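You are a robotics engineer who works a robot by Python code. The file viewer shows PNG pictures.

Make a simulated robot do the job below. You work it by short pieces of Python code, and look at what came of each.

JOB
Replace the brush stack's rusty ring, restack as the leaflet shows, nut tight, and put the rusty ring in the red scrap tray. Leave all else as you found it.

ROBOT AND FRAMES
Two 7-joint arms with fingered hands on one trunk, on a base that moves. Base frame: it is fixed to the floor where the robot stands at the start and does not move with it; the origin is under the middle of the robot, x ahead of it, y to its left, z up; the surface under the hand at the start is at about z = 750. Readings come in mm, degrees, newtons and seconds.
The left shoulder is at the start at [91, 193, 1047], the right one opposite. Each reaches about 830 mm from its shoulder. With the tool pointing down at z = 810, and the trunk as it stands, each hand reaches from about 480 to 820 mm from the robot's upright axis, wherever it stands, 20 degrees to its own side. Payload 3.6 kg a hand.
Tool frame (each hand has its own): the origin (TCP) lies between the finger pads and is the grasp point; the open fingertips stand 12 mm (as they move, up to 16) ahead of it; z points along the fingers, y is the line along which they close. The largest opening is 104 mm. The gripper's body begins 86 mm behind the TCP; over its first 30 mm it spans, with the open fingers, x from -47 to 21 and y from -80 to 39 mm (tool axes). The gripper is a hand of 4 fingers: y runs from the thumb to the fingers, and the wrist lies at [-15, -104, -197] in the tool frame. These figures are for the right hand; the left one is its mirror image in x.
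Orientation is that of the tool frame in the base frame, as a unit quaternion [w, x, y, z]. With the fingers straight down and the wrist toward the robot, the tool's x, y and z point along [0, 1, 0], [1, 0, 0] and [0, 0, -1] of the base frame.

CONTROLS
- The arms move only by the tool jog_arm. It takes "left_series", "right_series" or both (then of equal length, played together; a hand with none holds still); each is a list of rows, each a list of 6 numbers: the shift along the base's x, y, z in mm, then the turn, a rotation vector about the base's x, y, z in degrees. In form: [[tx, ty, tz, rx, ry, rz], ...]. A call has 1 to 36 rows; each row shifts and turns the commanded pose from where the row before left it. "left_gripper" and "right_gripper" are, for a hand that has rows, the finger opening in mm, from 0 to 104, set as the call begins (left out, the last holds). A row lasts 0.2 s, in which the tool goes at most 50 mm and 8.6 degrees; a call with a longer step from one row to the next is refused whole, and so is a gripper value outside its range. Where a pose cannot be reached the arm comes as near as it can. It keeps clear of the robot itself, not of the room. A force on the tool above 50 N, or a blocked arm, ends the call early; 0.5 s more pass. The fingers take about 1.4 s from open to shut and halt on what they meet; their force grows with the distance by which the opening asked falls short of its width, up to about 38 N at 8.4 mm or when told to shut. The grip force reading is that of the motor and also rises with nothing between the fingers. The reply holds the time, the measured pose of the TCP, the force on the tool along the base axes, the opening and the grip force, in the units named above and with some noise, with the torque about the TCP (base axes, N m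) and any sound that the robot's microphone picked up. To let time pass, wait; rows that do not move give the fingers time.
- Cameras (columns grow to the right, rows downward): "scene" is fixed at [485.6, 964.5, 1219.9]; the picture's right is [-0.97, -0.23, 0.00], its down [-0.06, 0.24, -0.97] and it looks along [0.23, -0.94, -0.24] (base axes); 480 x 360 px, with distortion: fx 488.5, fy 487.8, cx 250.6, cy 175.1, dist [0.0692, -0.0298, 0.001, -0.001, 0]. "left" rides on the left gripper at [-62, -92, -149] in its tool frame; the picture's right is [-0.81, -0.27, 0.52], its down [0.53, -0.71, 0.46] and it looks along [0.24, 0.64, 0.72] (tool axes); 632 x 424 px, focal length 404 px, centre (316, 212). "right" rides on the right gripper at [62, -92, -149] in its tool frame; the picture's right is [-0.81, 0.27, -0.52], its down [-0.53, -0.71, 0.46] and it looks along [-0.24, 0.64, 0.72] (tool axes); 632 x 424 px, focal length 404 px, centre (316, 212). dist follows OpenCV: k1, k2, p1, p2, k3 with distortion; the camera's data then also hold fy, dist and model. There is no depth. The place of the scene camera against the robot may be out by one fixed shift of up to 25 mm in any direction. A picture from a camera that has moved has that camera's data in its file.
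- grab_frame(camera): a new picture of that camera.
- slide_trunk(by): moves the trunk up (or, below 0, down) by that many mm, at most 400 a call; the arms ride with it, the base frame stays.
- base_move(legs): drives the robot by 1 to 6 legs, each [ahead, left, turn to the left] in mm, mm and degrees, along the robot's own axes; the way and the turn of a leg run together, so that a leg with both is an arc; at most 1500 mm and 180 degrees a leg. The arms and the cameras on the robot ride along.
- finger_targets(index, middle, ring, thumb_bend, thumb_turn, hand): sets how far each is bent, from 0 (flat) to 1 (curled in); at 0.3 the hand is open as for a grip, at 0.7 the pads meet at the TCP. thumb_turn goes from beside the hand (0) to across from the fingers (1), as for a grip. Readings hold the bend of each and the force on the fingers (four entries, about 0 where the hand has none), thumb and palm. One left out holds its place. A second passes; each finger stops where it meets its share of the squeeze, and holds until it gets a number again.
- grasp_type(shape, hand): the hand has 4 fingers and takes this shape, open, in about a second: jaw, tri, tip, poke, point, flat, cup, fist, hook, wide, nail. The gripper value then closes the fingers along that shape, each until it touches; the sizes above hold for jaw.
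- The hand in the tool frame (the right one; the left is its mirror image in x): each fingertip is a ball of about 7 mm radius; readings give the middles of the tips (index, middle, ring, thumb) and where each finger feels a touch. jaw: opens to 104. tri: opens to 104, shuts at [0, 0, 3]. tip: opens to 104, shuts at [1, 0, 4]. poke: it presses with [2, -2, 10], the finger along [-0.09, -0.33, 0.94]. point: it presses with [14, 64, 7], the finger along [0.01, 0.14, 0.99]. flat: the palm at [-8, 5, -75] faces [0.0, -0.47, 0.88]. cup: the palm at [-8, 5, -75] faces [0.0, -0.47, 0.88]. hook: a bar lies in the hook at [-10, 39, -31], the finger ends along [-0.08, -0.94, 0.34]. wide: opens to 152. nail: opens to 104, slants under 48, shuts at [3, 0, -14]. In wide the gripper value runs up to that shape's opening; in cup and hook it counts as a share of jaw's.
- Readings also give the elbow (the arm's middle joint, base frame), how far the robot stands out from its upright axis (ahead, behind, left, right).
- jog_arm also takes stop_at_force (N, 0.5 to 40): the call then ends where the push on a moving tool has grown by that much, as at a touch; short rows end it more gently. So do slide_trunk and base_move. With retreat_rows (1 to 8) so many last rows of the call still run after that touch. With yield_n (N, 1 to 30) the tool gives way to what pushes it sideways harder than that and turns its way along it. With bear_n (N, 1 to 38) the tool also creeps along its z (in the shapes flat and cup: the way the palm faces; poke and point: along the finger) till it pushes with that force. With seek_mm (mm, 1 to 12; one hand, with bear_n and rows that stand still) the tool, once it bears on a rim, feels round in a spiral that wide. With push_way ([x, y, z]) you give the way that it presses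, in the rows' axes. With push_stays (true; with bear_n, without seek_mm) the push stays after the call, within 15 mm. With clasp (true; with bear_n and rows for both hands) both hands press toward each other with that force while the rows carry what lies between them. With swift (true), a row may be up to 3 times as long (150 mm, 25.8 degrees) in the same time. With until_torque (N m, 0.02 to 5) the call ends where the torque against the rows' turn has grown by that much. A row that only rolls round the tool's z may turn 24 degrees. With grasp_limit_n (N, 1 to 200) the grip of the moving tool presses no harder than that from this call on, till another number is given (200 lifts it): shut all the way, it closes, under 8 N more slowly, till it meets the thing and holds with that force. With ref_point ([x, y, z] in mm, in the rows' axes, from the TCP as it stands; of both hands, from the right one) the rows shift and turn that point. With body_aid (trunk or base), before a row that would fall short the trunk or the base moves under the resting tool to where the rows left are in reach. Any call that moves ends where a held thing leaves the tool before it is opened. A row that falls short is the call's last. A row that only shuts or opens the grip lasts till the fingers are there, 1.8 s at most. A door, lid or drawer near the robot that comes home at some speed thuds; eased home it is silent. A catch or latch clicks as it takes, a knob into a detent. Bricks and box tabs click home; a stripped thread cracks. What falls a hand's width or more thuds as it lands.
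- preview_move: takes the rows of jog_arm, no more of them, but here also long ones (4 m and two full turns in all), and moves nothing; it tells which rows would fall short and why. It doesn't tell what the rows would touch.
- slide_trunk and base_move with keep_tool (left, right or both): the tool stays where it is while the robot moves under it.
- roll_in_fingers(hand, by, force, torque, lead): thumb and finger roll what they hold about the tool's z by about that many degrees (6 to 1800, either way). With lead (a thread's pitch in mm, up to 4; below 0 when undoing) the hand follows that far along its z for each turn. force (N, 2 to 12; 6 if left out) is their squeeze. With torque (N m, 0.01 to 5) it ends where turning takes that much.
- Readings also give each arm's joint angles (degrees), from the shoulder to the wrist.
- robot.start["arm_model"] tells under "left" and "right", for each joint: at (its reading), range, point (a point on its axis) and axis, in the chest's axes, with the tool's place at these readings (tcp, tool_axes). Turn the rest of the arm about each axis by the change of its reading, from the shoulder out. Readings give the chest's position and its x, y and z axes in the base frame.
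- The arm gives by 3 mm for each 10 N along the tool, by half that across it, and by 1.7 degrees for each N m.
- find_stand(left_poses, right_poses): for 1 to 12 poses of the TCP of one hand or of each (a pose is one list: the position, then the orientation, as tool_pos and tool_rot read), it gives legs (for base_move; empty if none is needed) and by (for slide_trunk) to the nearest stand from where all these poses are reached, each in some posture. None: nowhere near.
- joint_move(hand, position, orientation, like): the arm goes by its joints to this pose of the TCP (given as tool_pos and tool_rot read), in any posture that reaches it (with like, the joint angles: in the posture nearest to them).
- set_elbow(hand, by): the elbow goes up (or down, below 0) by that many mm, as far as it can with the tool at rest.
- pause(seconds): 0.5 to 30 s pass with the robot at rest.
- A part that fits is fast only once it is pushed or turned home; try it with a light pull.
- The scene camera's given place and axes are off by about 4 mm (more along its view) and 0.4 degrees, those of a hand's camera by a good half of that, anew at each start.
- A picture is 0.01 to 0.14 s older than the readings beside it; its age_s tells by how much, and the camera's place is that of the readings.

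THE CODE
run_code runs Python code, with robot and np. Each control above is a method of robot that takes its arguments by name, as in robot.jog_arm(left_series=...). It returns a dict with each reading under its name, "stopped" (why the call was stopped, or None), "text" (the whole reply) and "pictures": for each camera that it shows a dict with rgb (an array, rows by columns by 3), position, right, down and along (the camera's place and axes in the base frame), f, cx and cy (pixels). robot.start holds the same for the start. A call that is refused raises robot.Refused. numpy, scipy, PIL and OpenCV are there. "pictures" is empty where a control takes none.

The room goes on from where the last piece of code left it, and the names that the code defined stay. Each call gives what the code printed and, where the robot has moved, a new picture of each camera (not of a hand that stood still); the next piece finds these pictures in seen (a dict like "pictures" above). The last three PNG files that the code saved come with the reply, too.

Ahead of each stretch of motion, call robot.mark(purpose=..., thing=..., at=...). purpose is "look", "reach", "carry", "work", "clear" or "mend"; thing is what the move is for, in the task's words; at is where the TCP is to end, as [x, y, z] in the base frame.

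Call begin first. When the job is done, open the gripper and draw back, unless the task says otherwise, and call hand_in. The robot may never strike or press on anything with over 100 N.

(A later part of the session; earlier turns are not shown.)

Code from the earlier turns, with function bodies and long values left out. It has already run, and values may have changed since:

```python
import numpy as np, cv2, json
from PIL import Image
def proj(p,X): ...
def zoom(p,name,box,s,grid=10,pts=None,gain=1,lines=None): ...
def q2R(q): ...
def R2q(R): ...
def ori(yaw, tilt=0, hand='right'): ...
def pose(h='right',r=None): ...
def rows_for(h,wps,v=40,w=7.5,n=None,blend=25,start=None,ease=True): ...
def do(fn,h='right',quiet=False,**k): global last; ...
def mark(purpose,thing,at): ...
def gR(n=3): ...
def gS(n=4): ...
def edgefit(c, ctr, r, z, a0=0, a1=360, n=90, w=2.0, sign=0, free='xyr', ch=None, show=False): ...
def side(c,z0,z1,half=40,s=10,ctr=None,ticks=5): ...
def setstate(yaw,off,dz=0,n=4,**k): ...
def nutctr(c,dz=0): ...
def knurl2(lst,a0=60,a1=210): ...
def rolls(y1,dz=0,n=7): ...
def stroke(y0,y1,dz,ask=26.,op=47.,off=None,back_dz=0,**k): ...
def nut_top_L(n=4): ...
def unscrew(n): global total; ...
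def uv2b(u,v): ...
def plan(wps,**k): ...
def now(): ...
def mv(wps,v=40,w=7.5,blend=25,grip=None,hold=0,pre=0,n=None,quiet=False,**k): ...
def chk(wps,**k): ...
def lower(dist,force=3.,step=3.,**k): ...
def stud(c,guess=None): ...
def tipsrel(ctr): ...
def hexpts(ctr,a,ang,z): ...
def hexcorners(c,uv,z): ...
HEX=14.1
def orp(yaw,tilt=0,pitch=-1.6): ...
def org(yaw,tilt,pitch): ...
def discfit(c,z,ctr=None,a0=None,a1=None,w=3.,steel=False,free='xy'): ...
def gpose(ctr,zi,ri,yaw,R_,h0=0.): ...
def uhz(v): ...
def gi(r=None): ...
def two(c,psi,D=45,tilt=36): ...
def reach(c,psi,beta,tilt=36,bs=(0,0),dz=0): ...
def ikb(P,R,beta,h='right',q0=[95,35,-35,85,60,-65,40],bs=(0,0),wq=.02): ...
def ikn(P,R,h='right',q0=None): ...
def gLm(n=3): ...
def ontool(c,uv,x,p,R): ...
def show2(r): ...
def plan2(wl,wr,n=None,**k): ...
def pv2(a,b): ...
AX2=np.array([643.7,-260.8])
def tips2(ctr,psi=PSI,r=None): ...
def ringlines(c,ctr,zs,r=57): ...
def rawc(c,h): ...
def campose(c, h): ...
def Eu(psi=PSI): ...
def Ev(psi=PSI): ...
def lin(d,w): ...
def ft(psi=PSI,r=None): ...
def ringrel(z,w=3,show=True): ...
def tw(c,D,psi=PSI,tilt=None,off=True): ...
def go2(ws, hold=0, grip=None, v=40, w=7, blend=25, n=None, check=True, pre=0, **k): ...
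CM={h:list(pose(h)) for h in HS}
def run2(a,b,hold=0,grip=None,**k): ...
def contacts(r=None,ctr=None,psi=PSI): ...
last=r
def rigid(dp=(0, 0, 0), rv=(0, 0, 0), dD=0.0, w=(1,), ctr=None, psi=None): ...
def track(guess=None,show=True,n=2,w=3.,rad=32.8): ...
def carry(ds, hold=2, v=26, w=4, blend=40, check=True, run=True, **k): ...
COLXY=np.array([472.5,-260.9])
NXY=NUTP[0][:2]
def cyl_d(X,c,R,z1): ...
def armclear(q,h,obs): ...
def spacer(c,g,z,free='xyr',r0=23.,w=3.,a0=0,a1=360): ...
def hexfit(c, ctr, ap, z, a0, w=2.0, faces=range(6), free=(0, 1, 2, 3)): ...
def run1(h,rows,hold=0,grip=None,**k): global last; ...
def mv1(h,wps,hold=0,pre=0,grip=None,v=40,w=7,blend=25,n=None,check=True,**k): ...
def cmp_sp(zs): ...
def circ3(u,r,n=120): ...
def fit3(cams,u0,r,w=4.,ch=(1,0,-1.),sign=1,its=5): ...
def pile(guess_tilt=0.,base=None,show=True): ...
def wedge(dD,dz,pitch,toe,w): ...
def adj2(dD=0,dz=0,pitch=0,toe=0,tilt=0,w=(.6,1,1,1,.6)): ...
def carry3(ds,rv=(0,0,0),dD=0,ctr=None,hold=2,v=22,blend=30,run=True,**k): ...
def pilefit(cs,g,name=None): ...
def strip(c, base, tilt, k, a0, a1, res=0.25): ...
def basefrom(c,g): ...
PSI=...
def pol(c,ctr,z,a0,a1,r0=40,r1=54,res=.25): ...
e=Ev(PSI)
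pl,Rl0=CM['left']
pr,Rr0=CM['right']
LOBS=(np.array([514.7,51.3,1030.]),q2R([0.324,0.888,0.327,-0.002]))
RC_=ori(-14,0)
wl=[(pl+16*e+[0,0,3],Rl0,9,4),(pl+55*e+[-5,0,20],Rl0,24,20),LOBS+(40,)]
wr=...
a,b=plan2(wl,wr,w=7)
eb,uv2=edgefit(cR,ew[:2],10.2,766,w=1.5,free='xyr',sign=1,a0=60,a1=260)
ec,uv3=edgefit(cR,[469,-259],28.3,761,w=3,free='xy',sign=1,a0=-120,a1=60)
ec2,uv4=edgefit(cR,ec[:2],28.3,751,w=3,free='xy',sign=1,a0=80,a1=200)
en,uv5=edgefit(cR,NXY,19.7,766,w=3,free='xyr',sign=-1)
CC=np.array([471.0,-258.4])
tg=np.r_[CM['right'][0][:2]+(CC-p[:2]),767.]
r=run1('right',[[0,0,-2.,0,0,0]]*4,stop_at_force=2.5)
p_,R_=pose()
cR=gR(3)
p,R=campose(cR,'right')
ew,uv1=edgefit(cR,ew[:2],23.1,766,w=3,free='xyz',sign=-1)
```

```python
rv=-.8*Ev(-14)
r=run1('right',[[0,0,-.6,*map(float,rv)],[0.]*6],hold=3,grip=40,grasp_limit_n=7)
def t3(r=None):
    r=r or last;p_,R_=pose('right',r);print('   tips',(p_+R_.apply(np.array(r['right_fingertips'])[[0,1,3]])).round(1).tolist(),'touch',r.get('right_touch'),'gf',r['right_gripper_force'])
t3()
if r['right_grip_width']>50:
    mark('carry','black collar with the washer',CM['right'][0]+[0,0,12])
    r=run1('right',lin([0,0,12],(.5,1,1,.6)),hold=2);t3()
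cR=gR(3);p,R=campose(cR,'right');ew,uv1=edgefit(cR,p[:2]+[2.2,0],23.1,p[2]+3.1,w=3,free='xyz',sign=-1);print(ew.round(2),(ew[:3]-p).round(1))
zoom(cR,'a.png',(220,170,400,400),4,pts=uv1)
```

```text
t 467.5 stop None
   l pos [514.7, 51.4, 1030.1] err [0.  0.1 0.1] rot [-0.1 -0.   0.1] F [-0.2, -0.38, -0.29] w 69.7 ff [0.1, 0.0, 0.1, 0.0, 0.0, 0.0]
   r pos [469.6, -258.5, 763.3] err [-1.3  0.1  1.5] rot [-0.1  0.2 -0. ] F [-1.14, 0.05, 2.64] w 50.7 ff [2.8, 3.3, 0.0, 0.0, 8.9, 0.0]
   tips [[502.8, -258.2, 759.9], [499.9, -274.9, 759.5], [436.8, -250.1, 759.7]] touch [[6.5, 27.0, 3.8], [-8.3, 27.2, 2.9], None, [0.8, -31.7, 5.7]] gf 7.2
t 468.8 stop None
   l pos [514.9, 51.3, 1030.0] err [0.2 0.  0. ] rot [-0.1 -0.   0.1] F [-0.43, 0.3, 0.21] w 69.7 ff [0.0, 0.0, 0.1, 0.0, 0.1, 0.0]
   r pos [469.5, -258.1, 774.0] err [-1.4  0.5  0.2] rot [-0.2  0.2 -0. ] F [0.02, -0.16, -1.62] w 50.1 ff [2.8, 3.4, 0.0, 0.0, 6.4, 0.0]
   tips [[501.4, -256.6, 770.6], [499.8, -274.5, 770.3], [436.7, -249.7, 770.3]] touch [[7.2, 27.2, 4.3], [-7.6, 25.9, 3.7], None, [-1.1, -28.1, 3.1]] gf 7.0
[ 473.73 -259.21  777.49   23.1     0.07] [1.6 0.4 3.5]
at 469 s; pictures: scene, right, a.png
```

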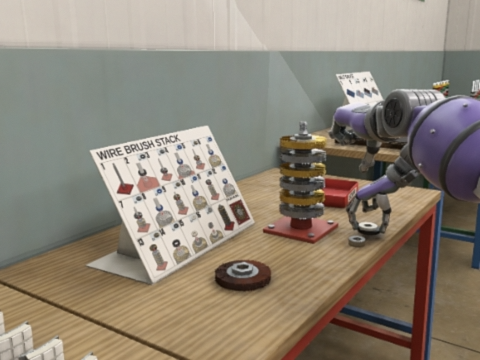

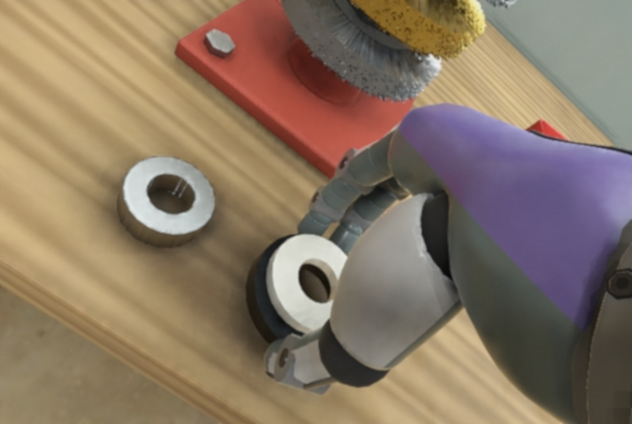

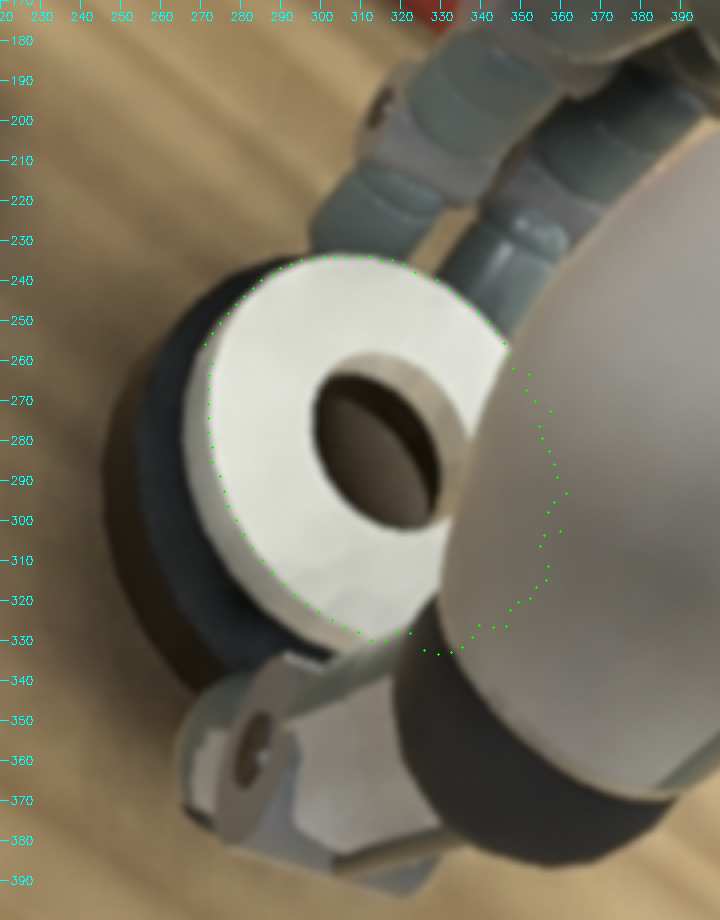

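```python
def wrel(n=3,g=None):
    c=gR(n);p,R=campose(c,'right');g=p+WREL if g is None else g
    e,uv=edgefit(c,g[:2],23.1,g[2],w=2,free='xyz',sign=-1,a0=-20,a1=200)
    e2,uv2=edgefit(c,e[:2],23.1,g[2],w=1.5,free='xy',sign=-1,a0=-20,a1=200)
    print('   washer',e.round(2),'rel',(e[:3]-p).round(1),'| fixed z',(e2[:3]-p).round(2));return e2,p,c
WREL=np.array([1.6,.4,3.4]);wrel()
r=run1('right',lin([0,0,25],(.5,1,1,1,.6)),hold=3,grasp_limit_n=11);t3();e,p,c=wrel()
```

```text
washer [ 474.15 -259.55  776.69   23.1     0.09] rel [2.  0.1 2.7] | fixed z [1.62 0.32 3.4 ]
t 470.5 stop None
   l pos [515.0, 51.3, 1030.0] err [0.3 0.  0. ] rot [-0.1 -0.   0.1] F [0.06, -0.04, -0.16] w 69.7 ff [0.0, 0.0, 0.0, 0.1, 0.0, 0.1]
   r pos [470.7, -258.1, 798.4] err [-0.2  0.5 -0.4] rot [-0.2  0.2 -0. ] F [-0.02, -0.22, -1.07] w 48.5 ff [4.8, 5.7, 0.1, 0.1, 10.3, 0.1]
   tips [[502.6, -256.6, 795.0], [501.0, -274.5, 794.7], [438.9, -250.6, 795.5]] touch [[7.2, 26.8, 3.9], [-8.0, 27.8, 4.0], None, [-1.0, -28.0, 3.2]] gf 11.2
   washer [ 473.38 -259.79  801.52   23.1     0.13] rel [ 2.3 -0.5  3.3] | fixed z [ 2.19 -0.42  3.4 ]
at 471 s; pictures: scene, right
```

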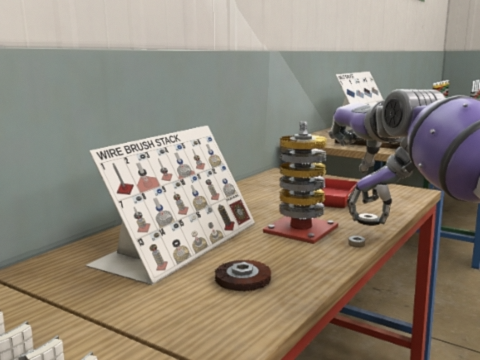

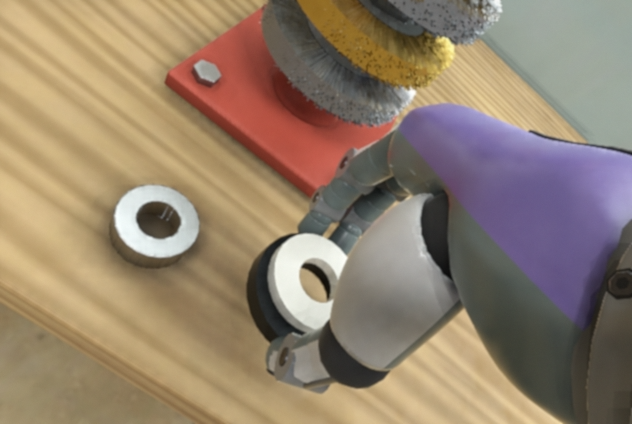

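```python
Rc_=CM['right'][1];tg=np.array([642.0,-259.3,1062.])
mark('carry','black collar with the washer',[642,-259.3,1019.5])
r=mv1('right',[(np.array([480,-259,960.]),Rc_,36,50),(np.array([530,-259,1072.]),Rc_,34,45),(tg+[-12,0,6],Rc_,28,8),(tg,Rc_,9)],hold=1);t3()
WREL=np.array([2.2,-.4,3.3]);e,p,c=wrel()
ed,uv=edgefit(c,AX2,32.8,998.5,a0=60,a1=200,w=3,free='xy',ch=[1,0,-1.],sign=1);print('disc',ed.round(2))
eh,uv2=hexfit(c,ed[:2],20.7,1006.8,HEX,w=2,faces=(1,2,3),free=(0,1,3));print('hub',eh.round(2))
zoom(c,'a.png',(170,200,380,424),4,pts=np.vstack([uv,uv2]))
cL=nut_top_L(5);Image.fromarray(side(cL,1000,1085,half=45,s=10,ctr=AX2)).save('b.png')
cS=gS(8);Image.fromarray(side(cS,1000,1085,half=45,s=10,ctr=AX2)).save('c.png')
```

```text
t 474.0 stop None
   l pos [515.0, 51.3, 1030.0] err [0.3 0.  0. ] rot [-0.1 -0.   0.1] F [0.6, -0.8, -1.1] w 69.7 ff [0.1, 0.1, 0.0, 0.0, 0.1, 0.0]
   r pos [642.7, -260.5, 1061.1] err [ 0.7 -1.2 -0.9] rot [-0.2  0.2 -0. ] F [-0.6, -0.4, -2.4] w 48.7 ff [4.7, 5.8, 0.1, 0.0, 10.1, 0.1]
   tips [[674.6, -259.0, 1057.7], [673.0, -276.9, 1057.4], [610.9, -253.0, 1058.2]] touch [[6.7, 26.3, 4.4], [-8.4, 28.5, 3.8], None, [-1.4, -26.6, 3.7]] gf 11.2
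   washer [ 645.62 -261.57 1063.34   23.1     0.14] rel [ 2.9 -1.1  2.4] | fixed z [ 2.38 -0.77  3.3 ]
disc [ 644.21 -259.73  998.5    32.8     0.11]
hub [ 645.27 -258.9    20.7    12.91    0.16]
at 474 s; pictures: scene, right, a.png, b.png, c.png
```

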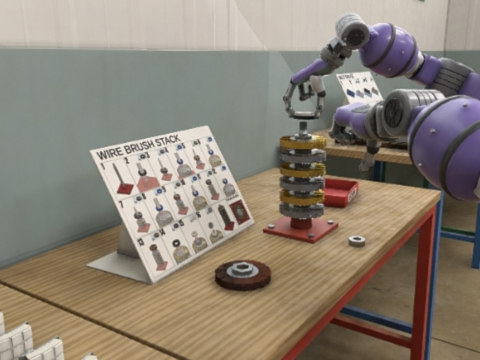

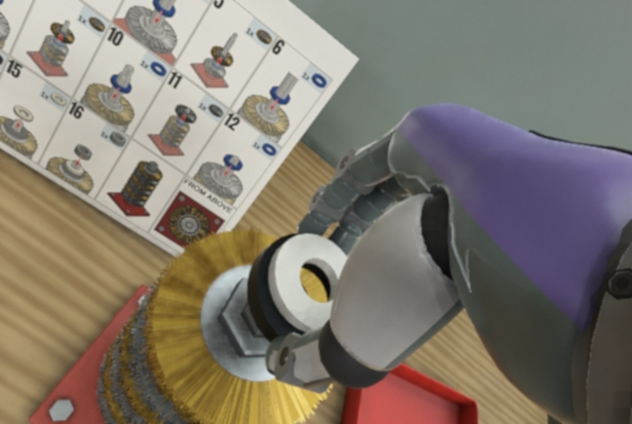

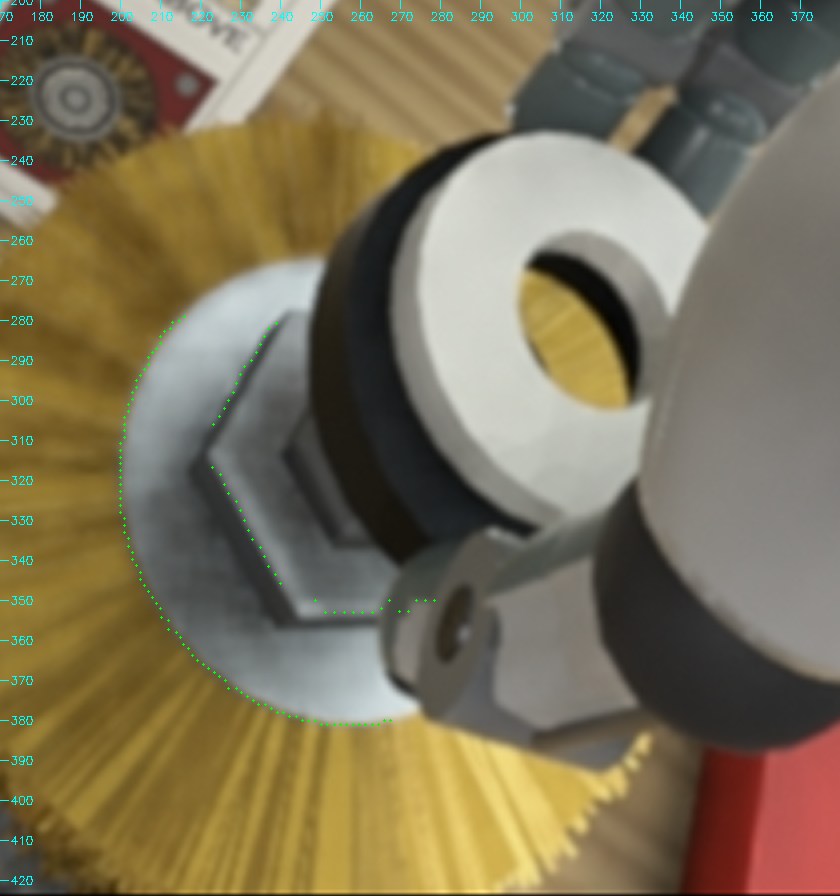

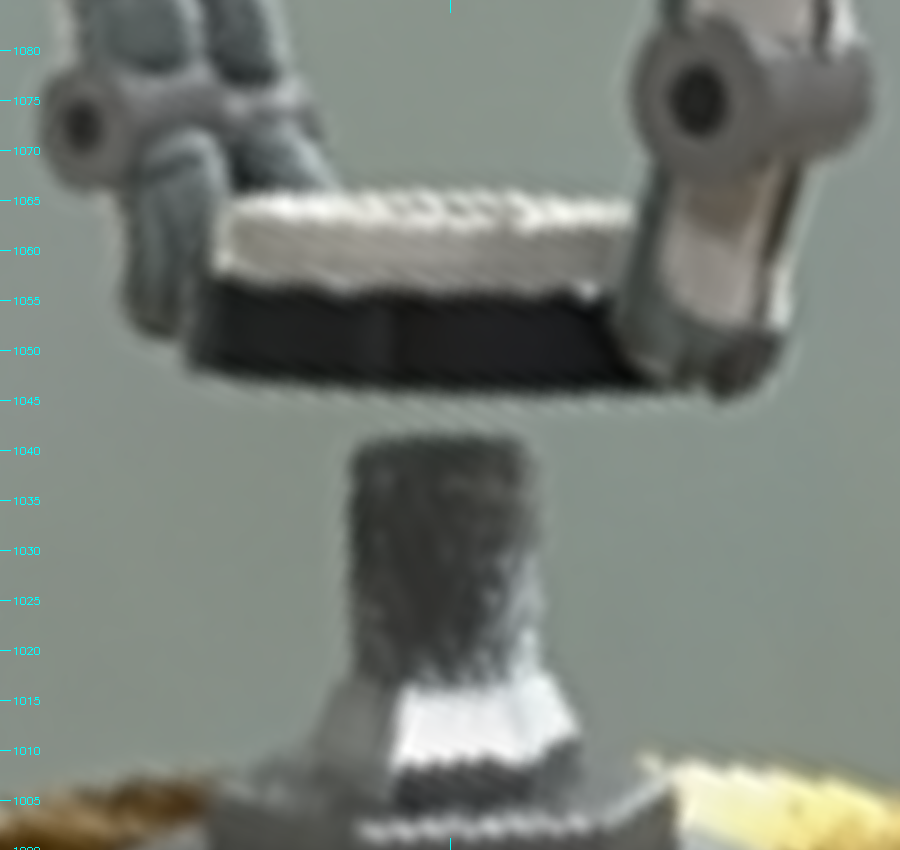

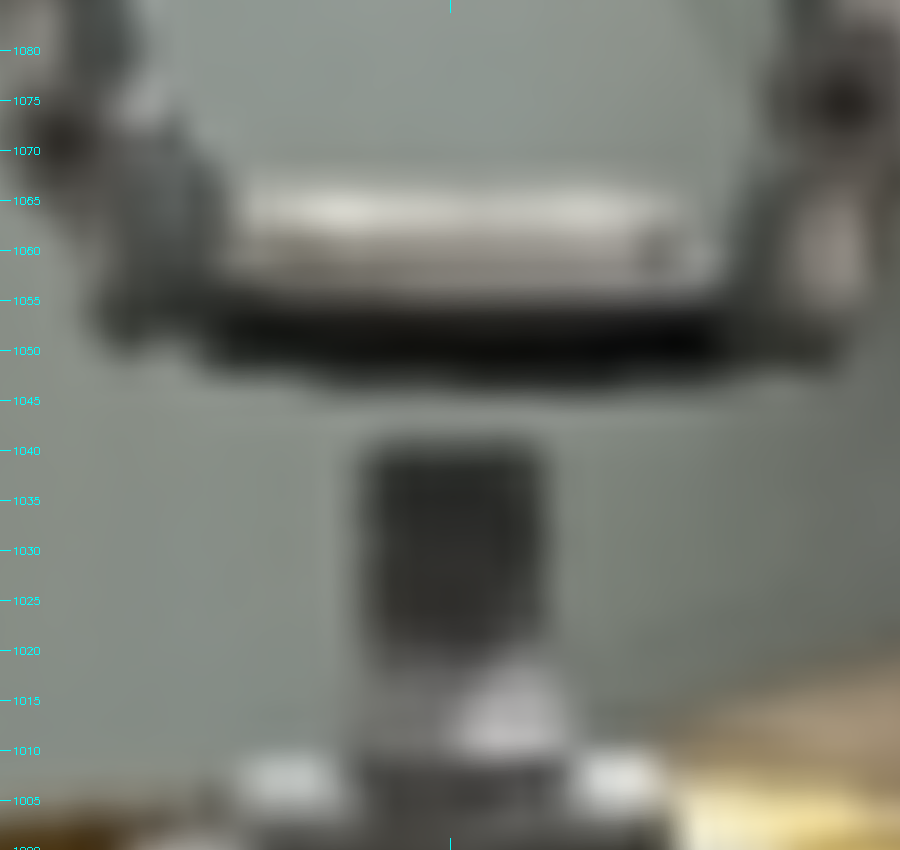

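```python
p0=CM['right'][0]
r=mv1('right',[(p0+[-.1,1.3,-9],Rc_,6,2),(p0+[-.1,1.3,-26],Rc_,4)],hold=1,check=False);t3();e,p,c=wrel()
cL=nut_top_L(4);Image.fromarray(side(cL,995,1065,half=45,s=10,ctr=AX2)).save('b.png')
```

```text
t 475.9 stop None
   l pos [515.0, 51.2, 1030.0] err [ 0.3 -0.1  0. ] rot [-0.1 -0.   0.1] F [0.4, -0.4, -0.8] w 69.7 ff [0.0, 0.0, 0.1, 0.0, 0.0, 0.0]
   r pos [641.9, -257.4, 1034.0] err [ 0.   0.6 -2. ] rot [-0.2  0.2 -0. ] F [-0.5, -0.1, -1.6] w 48.7 ff [4.6, 5.7, 0.0, 0.0, 10.2, 0.1]
   tips [[673.8, -255.9, 1030.6], [672.2, -273.8, 1030.3], [610.1, -249.9, 1031.1]] touch [[6.7, 27.3, 4.0], [-8.0, 28.2, 3.9], None, [-1.0, -27.0, 2.7]] gf 11.3
   washer [ 644.92 -261.52 1036.73   23.1     0.17] rel [ 3.3 -2.4  2.5] | fixed z [ 2.83 -2.12  3.3 ]
at 476 s; pictures: scene, right, b.png
```

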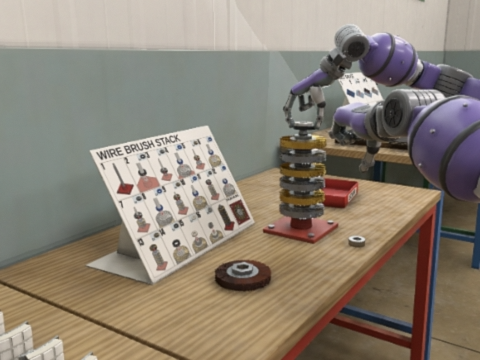

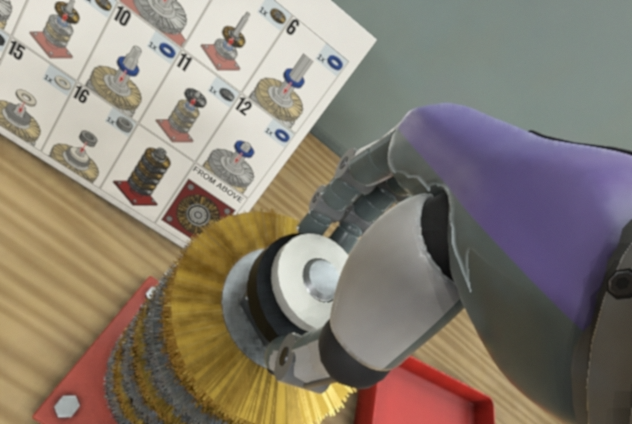

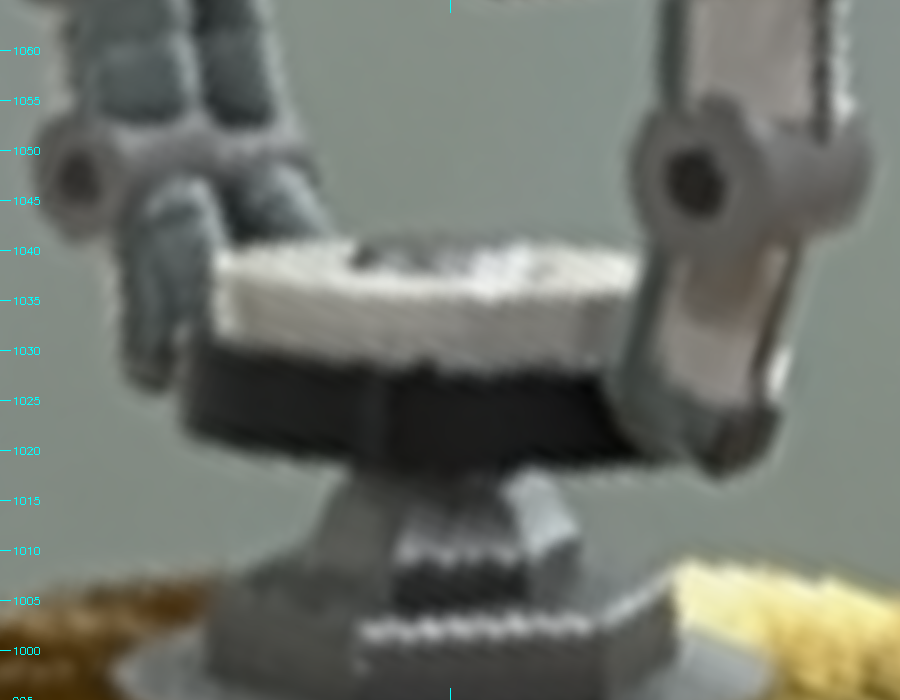

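```python
rows=lin([3.0,-2.0,-4],(1,1))+lin([0,0,-12.5],(1,1,1,1,1))
r=run1('right',rows,stop_at_force=4);t3();WREL=np.array([0,0,3.3]);e,p,c=wrel()
cL=nut_top_L(4);Image.fromarray(side(cL,995,1065,half=45,s=10,ctr=AX2)).save('b.png')
```

```text
t 477.8 stop None
   l pos [514.9, 51.4, 1030.0] err [0.2 0.1 0. ] rot [-0.1 -0.   0.1] F [-0.1, -0.1, 0.3] w 69.7 ff [0.1, 0.0, 0.0, 0.1, 0.0, 0.1]
   r pos [644.7, -259.5, 1019.1] err [-0.2  0.5 -0.4] rot [-0.3 -0.1 -0. ] F [-0.7, 0.7, 0.9] w 48.7 ff [4.6, 6.1, 0.1, 0.0, 10.5, 0.0]
   tips [[676.6, -258.0, 1015.9], [675.0, -275.9, 1015.6], [612.9, -252.0, 1016.1]] touch [[6.8, 27.1, 4.0], [-8.3, 28.0, 3.9], None, [-1.0, -27.5, 3.3]] gf 10.8
   washer [ 647.62 -261.02 1020.2    23.1     0.15] rel [ 2.5 -1.7  1.2] | fixed z [ 1.29 -0.84  3.3 ]
at 478 s; pictures: scene, right, b.png
```

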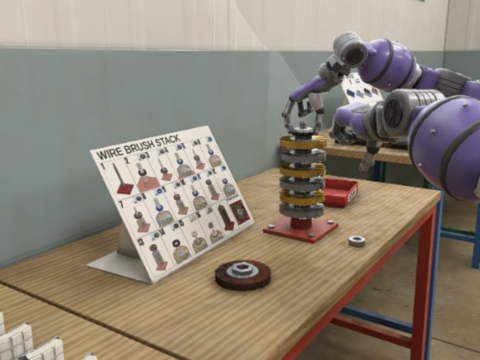

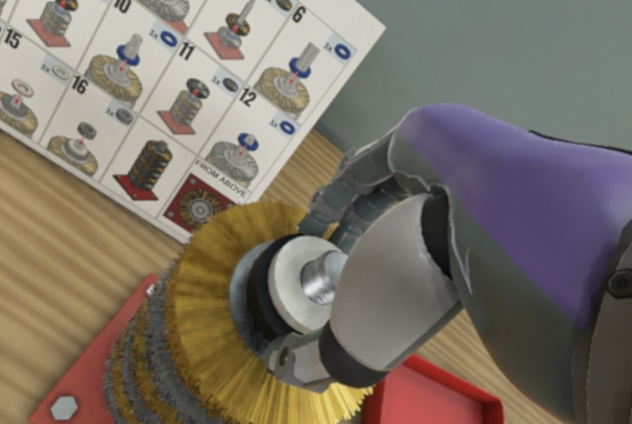

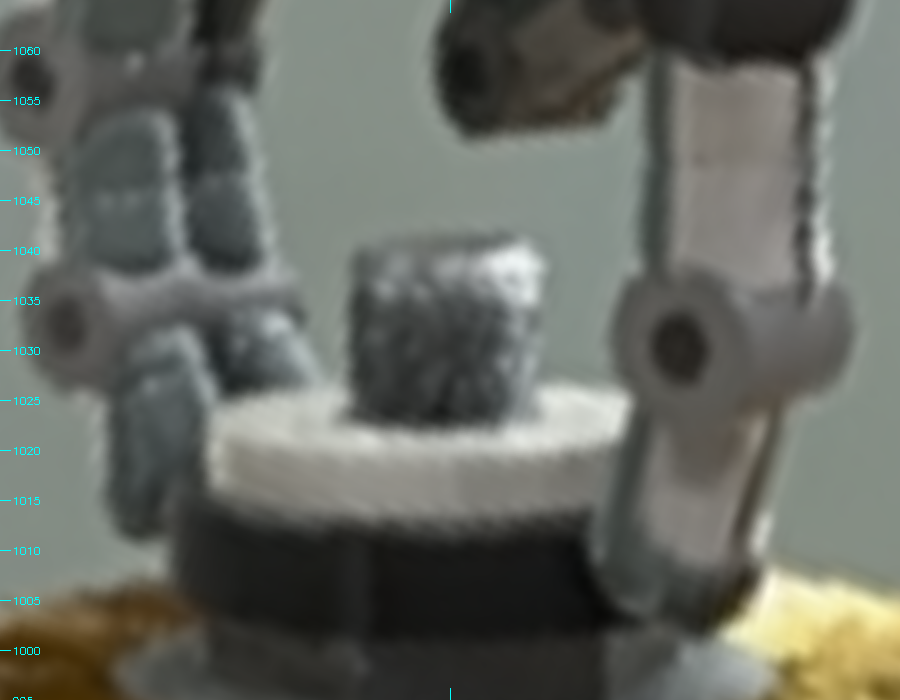

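```python
NUTXY=np.array([497.5,-187.9]);RN_=org(-5,0,-.6);p0=CM['right'][0]
mark('clear','black collar with the washer',p0+[0,0,45]);mark('reach','nut',[497.5,-187.9,763])
r=mv1('right',[(p0+[0,0,12],Rc_,8,5),(p0+[-5,2,52],Rc_,22,20),(np.array([520,-200,1050.]),RN_,38,45),(np.r_[NUTXY+[.3,-.5],900],RN_,42,30),(np.r_[NUTXY+[.3,-.5],790],RN_,36)],pre=1,hold=1,grip=68)
c=gR(3);p,R=campose(c,'right');en,uv=edgefit(c,NUTXY,19.5,766,w=3,free='xy',sign=-1,a0=-20,a1=220);print(en.round(2),(en[:3]-p).round(1))
rg=[]
for y in range(-110,100,10):
    q,e=ikn(np.r_[AX2,1036],ori(y),'right',[125,20,-50,65,50,-95,20-y]);rg.append((y,round(e,1)))
print(rg)
```

```text
t 482.4 stop None
   l pos [514.9, 51.3, 1030.1] err [0.2 0.  0.1] rot [-0.1 -0.   0.1] F [-0.4, -0.4, 0.3] w 69.7 ff [0.0, 0.0, 0.0, 0.0, 0.1, 0.0]
   r pos [499.7, -186.5, 787.0] err [ 1.9  1.9 -3. ] rot [-0.2 -0.3 -0. ] F [-0.1, -0.1, 0.7] w 67.6 ff [0.0, 0.0, 0.0, 0.0, 0.0, 0.1]
[ 496.75 -187.28  766.     19.5     0.09] [ -3.4  -0.6 -22.7]
[(-110, np.float64(31.6)), (-100, np.float64(20.6)), (-90, np.float64(9.5)), (-80, np.float64(0.1)), (-70, np.float64(0.0)), (-60, np.float64(0.0)), (-50, np.float64(0.0)), (-40, np.float64(0.0)), (-30, np.float64(0.0)), (-20, np.float64(0.0)), (-10, np.float64(0.0)), (0, np.float64(0.0)), (10, np.float64(0.0)), (20, np.float64(0.0)), (30, np.float64(0.0)), (40, np.float64(0.0)), (50, np.float64(0.0)), (60, np.float64(5.4)), (70, np.float64(16.3)), (80, np.float64(27.4)), (90, np.float64(38.4))]
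at 482 s; pictures: scene, right
```

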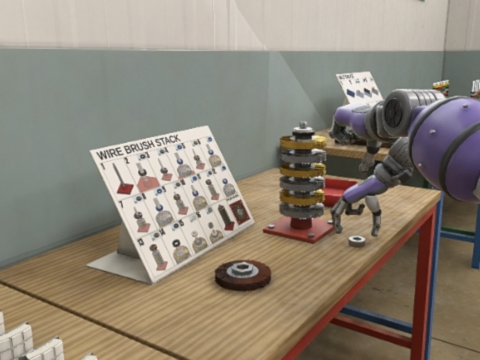

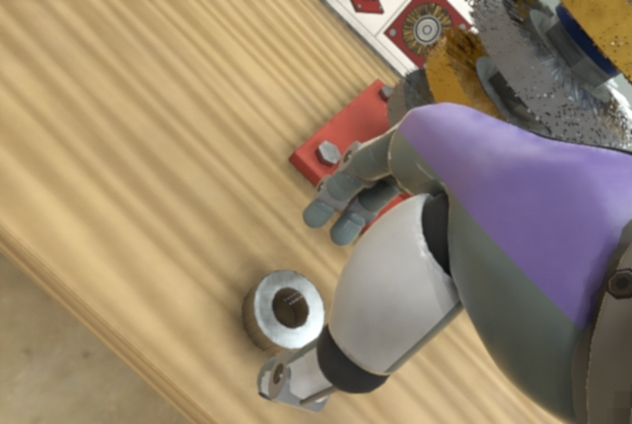

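```python
p0=CM['right'][0]
r=mv1('right',[(p0+[-2.6,-.6,-14],RN_,10,4),(p0+[-2.6,-.6,-23.6],RN_,5)],grip=54,hold=1,check=False)
c=gR(3);p,R=campose(c,'right');en,uv=edgefit(c,en[:2],19.5,766,w=3,free='xy',sign=-1,a0=10,a1=200);print(en.round(2),(en[:3]-p).round(1))
r=run1('right',[[0.]*6],hold=2,grip=22,grasp_limit_n=14);t3()
def nrel(g=None,n=3,zfix=None):
    c=gR(n);p,R=campose(c,'right');g=p+R.apply(NREL) if g is None else g;yw=np.degrees(np.arctan2(*R.apply([0,1,0])[1::-1]))
    e,uv=edgefit(c,g[:2],19.5,g[2],w=2,free='xyz',sign=-1,a0=yw-10,a1=yw+170);e2,uv2=edgefit(c,e[:2],19.5,g[2] if zfix is None else zfix,w=1.5,free='xy',sign=-1,a0=yw-10,a1=yw+170)
    print('   nut',e.round(2),'tool',R.inv().apply(e[:3]-p).round(1),'| fixed z',e2[:3].round(2),R.inv().apply(e2[:3]-p).round(2));return e2,p,R,c,uv2
e,p,R,c,uv=nrel(np.r_[en[:2],766]);NREL=R.inv().apply(e[:3]-p);zoom(c,'a.png',(240,190,380,380),5,pts=uv)
```

```text
t 484.0 stop None
   l pos [514.9, 51.3, 1029.9] err [ 0.2  0.  -0.1] rot [-0.1 -0.   0.1] F [-0.5, 0.2, 1.0] w 69.7 ff [0.0, 0.0, 0.1, 0.1, 0.0, 0.0]
   r pos [495.8, -189.5, 764.9] err [ 0.6 -0.5 -1.5] rot [-0.2 -0.3 -0. ] F [0.0, -1.0, -0.8] w 54.4 ff [0.0, 0.0, 0.0, 0.0, 0.0, 0.1]
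[ 496.6  -187.81  766.     19.5     0.14] [0.4 1.3 0.5]
t 485.6 stop None
   l pos [514.9, 51.3, 1030.0] err [0.2 0.  0. ] rot [-0.1 -0.   0.1] F [0.07, 0.01, 0.02] w 69.7 ff [0.0, 0.0, 0.0, 0.0, 0.0, 0.0]
   r pos [495.9, -189.6, 765.1] err [ 0.7 -0.6 -1.3] rot [-0.2 -0.1 -0.1] F [0.11, -0.26, 0.22] w 30.2 ff [6.1, 7.4, 0.0, 0.0, 12.9, 0.0]
   tips [[518.0, -182.4, 761.4], [517.3, -199.7, 761.1], [470.8, -187.4, 762.6]] touch [[6.7, 16.8, 3.8], [-7.8, 18.2, 4.6], None, [-1.3, -19.8, 3.4]] gf 13.9
   nut [ 493.93 -187.75  766.02   19.5     0.12] tool [ 1.3 -2.4 -0.3] | fixed z [ 493.95 -187.76  766.  ] [ 1.28 -2.43 -0.3 ]
at 486 s; pictures: scene, right, a.png
```

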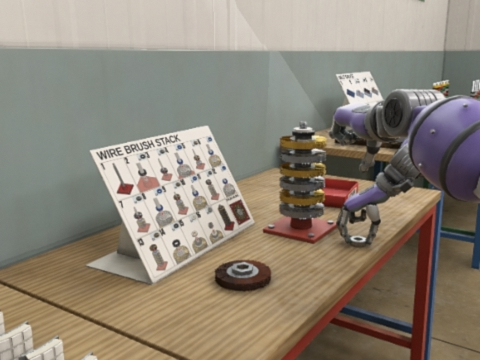

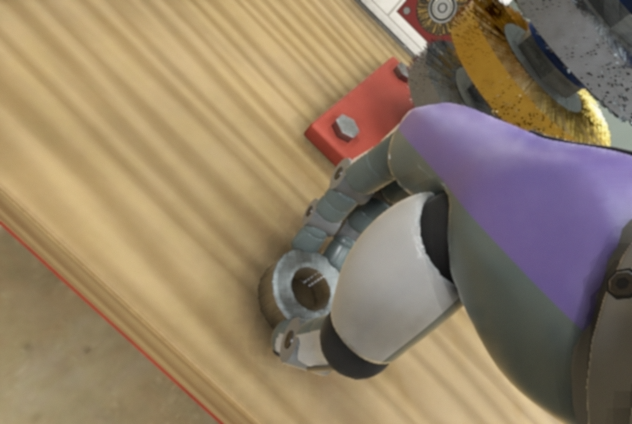

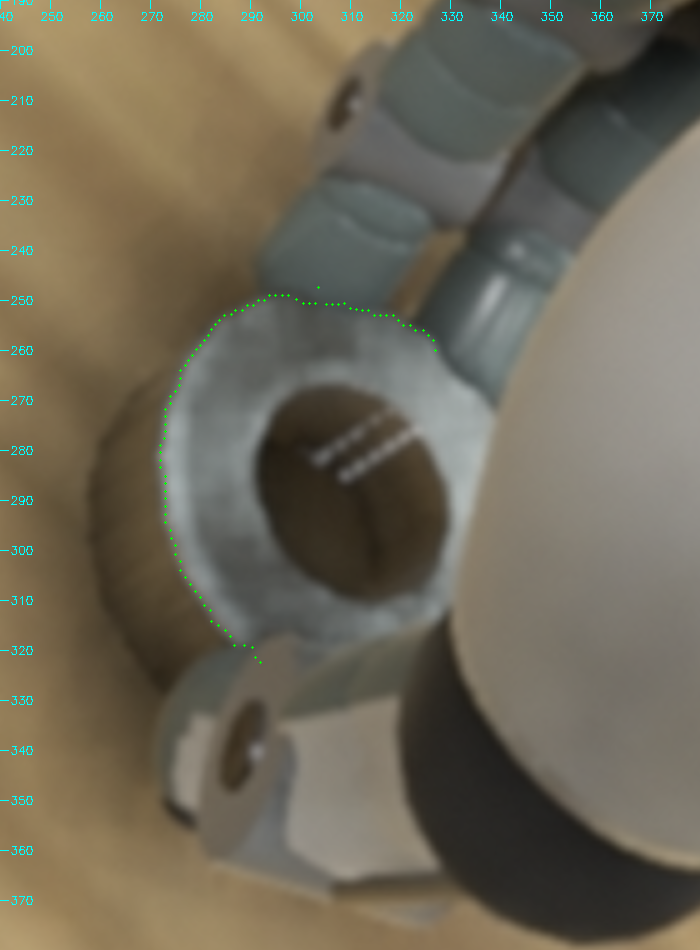

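```python
eb,uv=edgefit(c,e[:2],10,766,w=2,free='xyr',sign=1);print(eb.round(2),R.inv().apply(eb[:3]-p).round(2));RB_=eb[3]
def P7(P,R_): return [float(v) for v in P]+[float(v) for v in R2q(R_)]
for ys in ((-65,-20,42),(-85,-20,60),(-105,-50,20,80)):
    r_=robot.find_stand(right_poses=[P7(np.r_[AX2,1037],ori(y)) for y in ys]);print(ys,r_['text'])
for y0,y1 in ((42,-68),(50,-80),(56,-90)):
    rows=rows_for('right',[(np.array([500,-200,1070.]),ori(20)),(np.r_[AX2,1062],ori(y0)),(np.r_[AX2,1040],ori(y0))],start=CM['right'],v=300,w=40) if False else None
    ws=[(np.array([500,-200,1070.]),ori(20)),(np.r_[AX2,1062],ori(y0)),(np.r_[AX2,1040],ori(y0))]+[(np.r_[AX2,1037],ori(y)) for y in np.linspace(y0,y1,6)[1:]]
    p_,R_=CM['right'];rows=[]
    for q,S in ws: rows.append([float(v) for v in np.r_[q-p_,np.degrees((S*R_.inv()).as_rotvec())]]);p_,R_=q,S
    print(y0,y1,robot.preview_move(right_series=rows)['text'].split('\n')[0])
```

```text
[ 494.13 -187.67  766.     10.18    0.14] [ 1.39 -2.25 -0.3 ]
(-65, -20, 42) legs: [[150.0, 0.0, 0.0]]
by: 0.0
(-85, -20, 60) legs: [[150.0, 0.0, 0.0]]
by: 0.0
(-105, -50, 20, 80) legs: [[225.0, 150.0, 0.0]]
by: 0.0
42 -68 every row is in reach
50 -80 every row is in reach
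56 -90 right hand would fall short: row 2, 8 (row 2: the arm is stretched; short by 8.0 mm and 2.0 degrees; no clear posture reaches the last pose from here; it does with the base 100.0 mm ahead and 0.0 to the left; it does with the tool turned by [21.0, -21.0, 0.0] degrees about the base axes; with body_aid the robot looks for a place from which the rows are in reach)
at 486 s; pictures: scene
```

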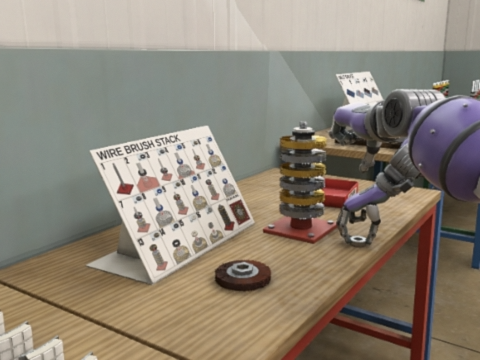

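```python
NREL=np.array([1.35,-2.3,-.3]);R1_=org(42,0,-.6)
def nutpose(R_,zt,xy=AX2+[.6,.4]): return np.r_[xy,zt]-R_.apply(NREL)
p0=CM['right'][0];tg=nutpose(R1_,1062.5)
mark('carry','nut',tg+[0,0,-18])
r=mv1('right',[(p0+[0,0,25],RN_,16,12),(np.array([505,-195,970.]),org(15,0,-.6),38,50),(np.array([545,-215,1074.]),org(32,0,-.6),36,45),(tg+[-10,4,7],R1_,28,8),(tg,R1_,9)],hold=1);t3()
def nbore(n=3,z=None):
    c=gR(n);p,R=campose(c,'right');g=p+R.apply(NREL)
    eb,uv=edgefit(c,g[:2],10.18,g[2] if z is None else z,w=2,free='xy',sign=0);print('   bore',eb.round(2),'tool',R.inv().apply(eb[:3]-p).round(2));return eb,p,R,c,uv
eb,p,R,c,uv=nbore();yw=42
ew,uv2=edgefit(c,AX2,23.1,1023,w=3,free='xy',sign=-1,a0=yw+70,a1=yw+200);print('washer',ew.round(2))
ed,uv3=edgefit(c,AX2,32.8,998.5,a0=yw+70,a1=yw+200,w=3,free='xy',ch=[1,0,-1.],sign=1);print('disc',ed.round(2))
zoom(c,'a.png',(180,220,380,400),4.5,pts=np.vstack([uv,uv2,uv3]))
cL=nut_top_L(5);Image.fromarray(side(cL,1010,1075,half=40,s=10,ctr=AX2)).save('b.png')
cS=gS(8);Image.fromarray(side(cS,1010,1075,half=40,s=10,ctr=AX2)).save('c.png')
```

```text
t 489.3 stop None
   l pos [514.9, 51.3, 1030.0] err [0.2 0.  0. ] rot [-0.1 -0.   0.1] F [0.9, -0.2, 0.1] w 69.7 ff [0.0, 0.0, 0.0, 0.0, 0.1, 0.0]
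   r pos [646.8, -258.9, 1061.6] err [-0.1  1.  -0.6] rot [-0.3 -0.2 -0.3] F [-0.3, -0.1, -0.4] w 30.3 ff [5.9, 7.0, 0.0, 0.1, 12.4, 0.0]
   tips [[656.7, -237.9, 1057.8], [668.8, -250.2, 1057.6], [628.0, -275.7, 1059.2]] touch [[6.9, 17.1, 3.4], [-8.0, 18.1, 3.7], None, [-0.1, -20.8, 2.9]] gf 13.9
   bore [ 643.96 -259.17 1060.53   10.18    0.26] tool [ 1.41 -2.48 -0.3 ]
washer [ 641.51 -261.11 1023.     23.1     0.16]
disc [ 642.71 -260.58  998.5    32.8     0.11]
at 489 s; pictures: scene, right, a.png, b.png, c.png
```

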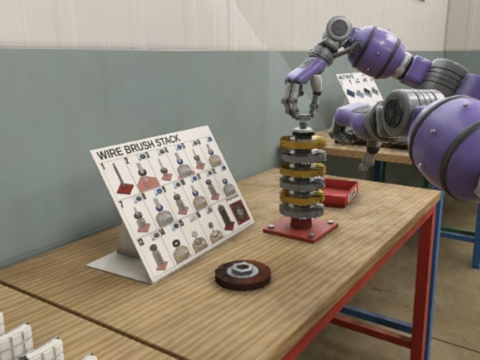

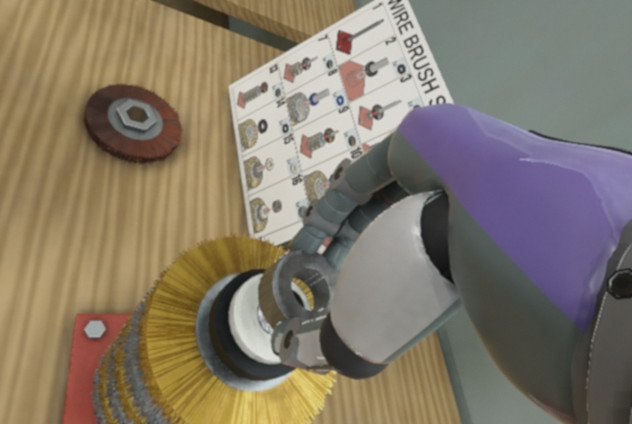

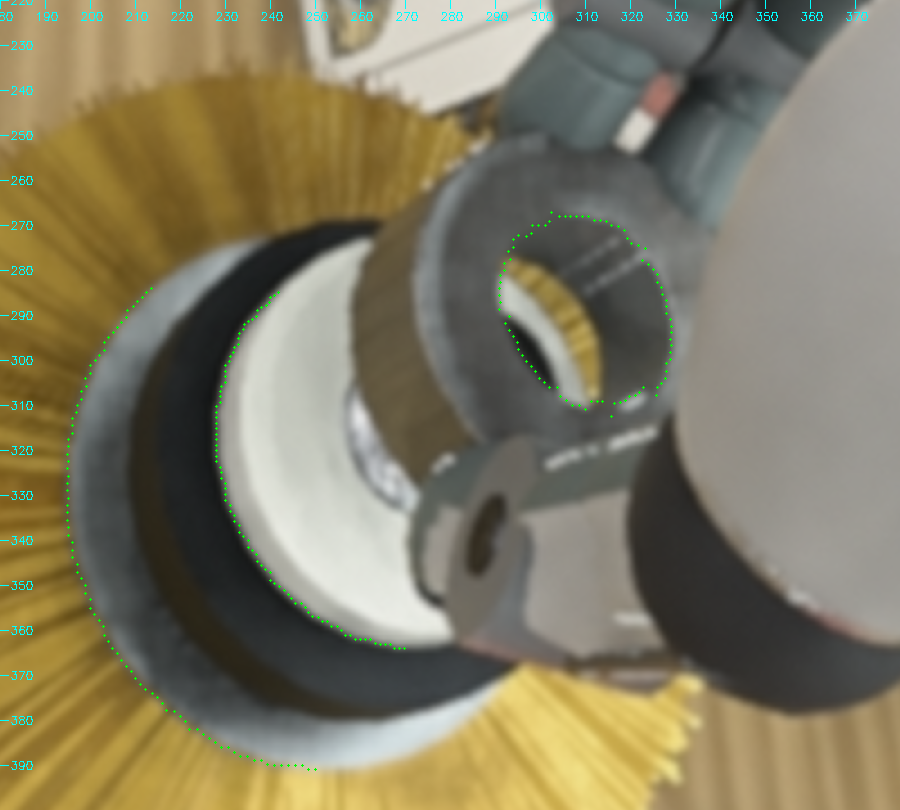

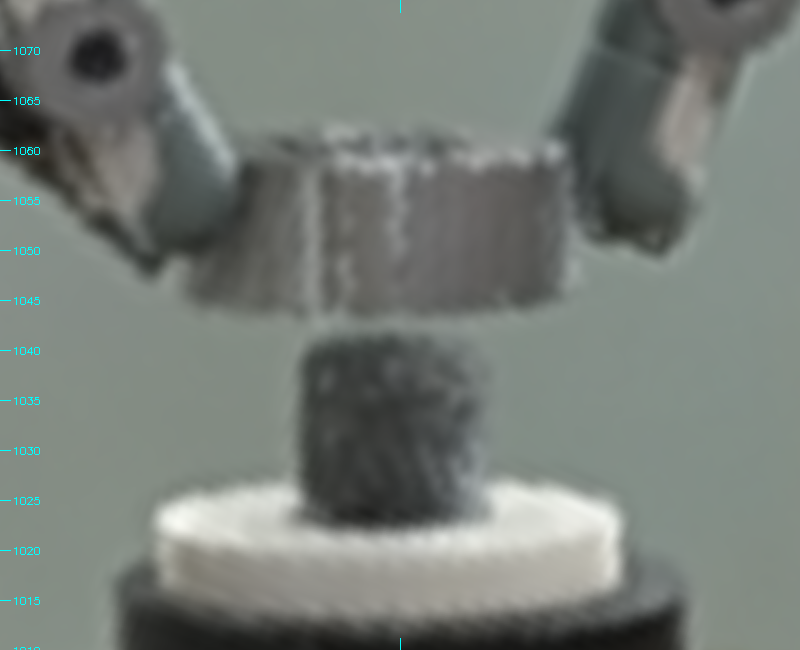

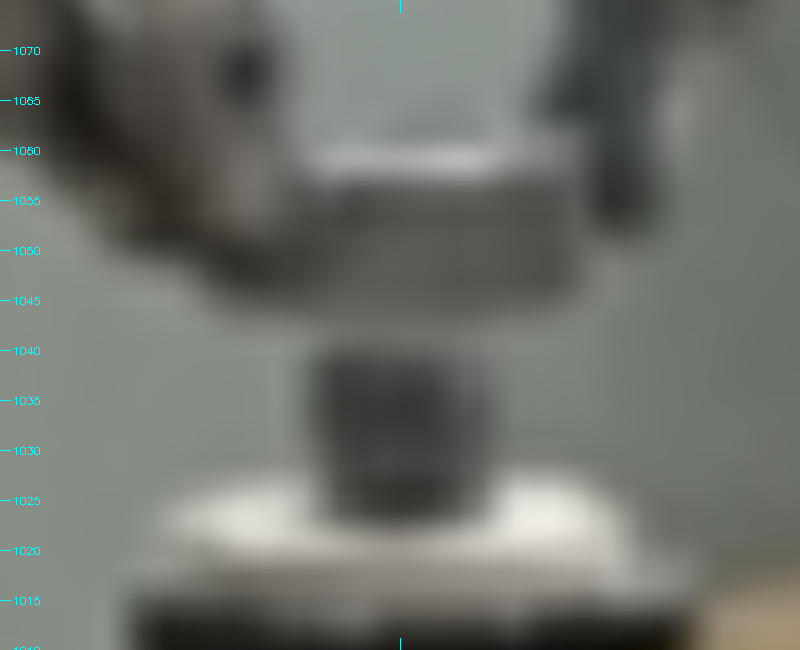

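```python
rows=lin([-1.3,-1.3,-2.5],(1,1))+lin([0,0,-17],(1,)*7)
r=run1('right',rows,stop_at_force=4);t3();eb,p,R,c,uv=nbore()
cL=nut_top_L(5);Image.fromarray(side(cL,1010,1075,half=40,s=10,ctr=AX2)).save('b.png')
```

```text
t 491.4 stop None
   l pos [514.6, 51.4, 1030.2] err [-0.1  0.1  0.2] rot [-0.1 -0.   0.1] F [0.3, 0.3, -0.5] w 69.7 ff [0.0, 0.0, 0.1, 0.0, 0.1, 0.1]
   r pos [645.4, -260.5, 1043.1] err [-0.2  0.7  0.4] rot [-0.  -0.4 -0.2] F [0.5, 1.4, 3.3] w 30.3 ff [6.5, 8.1, 0.1, 0.1, 12.8, 0.1]
   tips [[655.3, -239.5, 1039.5], [667.4, -251.7, 1039.2], [626.1, -276.5, 1040.1]] touch [[7.2, 17.5, 4.4], [-8.1, 17.7, 3.8], None, [-0.6, -19.7, 3.6]] gf 14.3
   bore [ 643.53 -261.32 1044.46   10.18    0.22] tool [ 1.53 -2.31 -0.3 ]
at 491 s; pictures: scene, right, b.png
```

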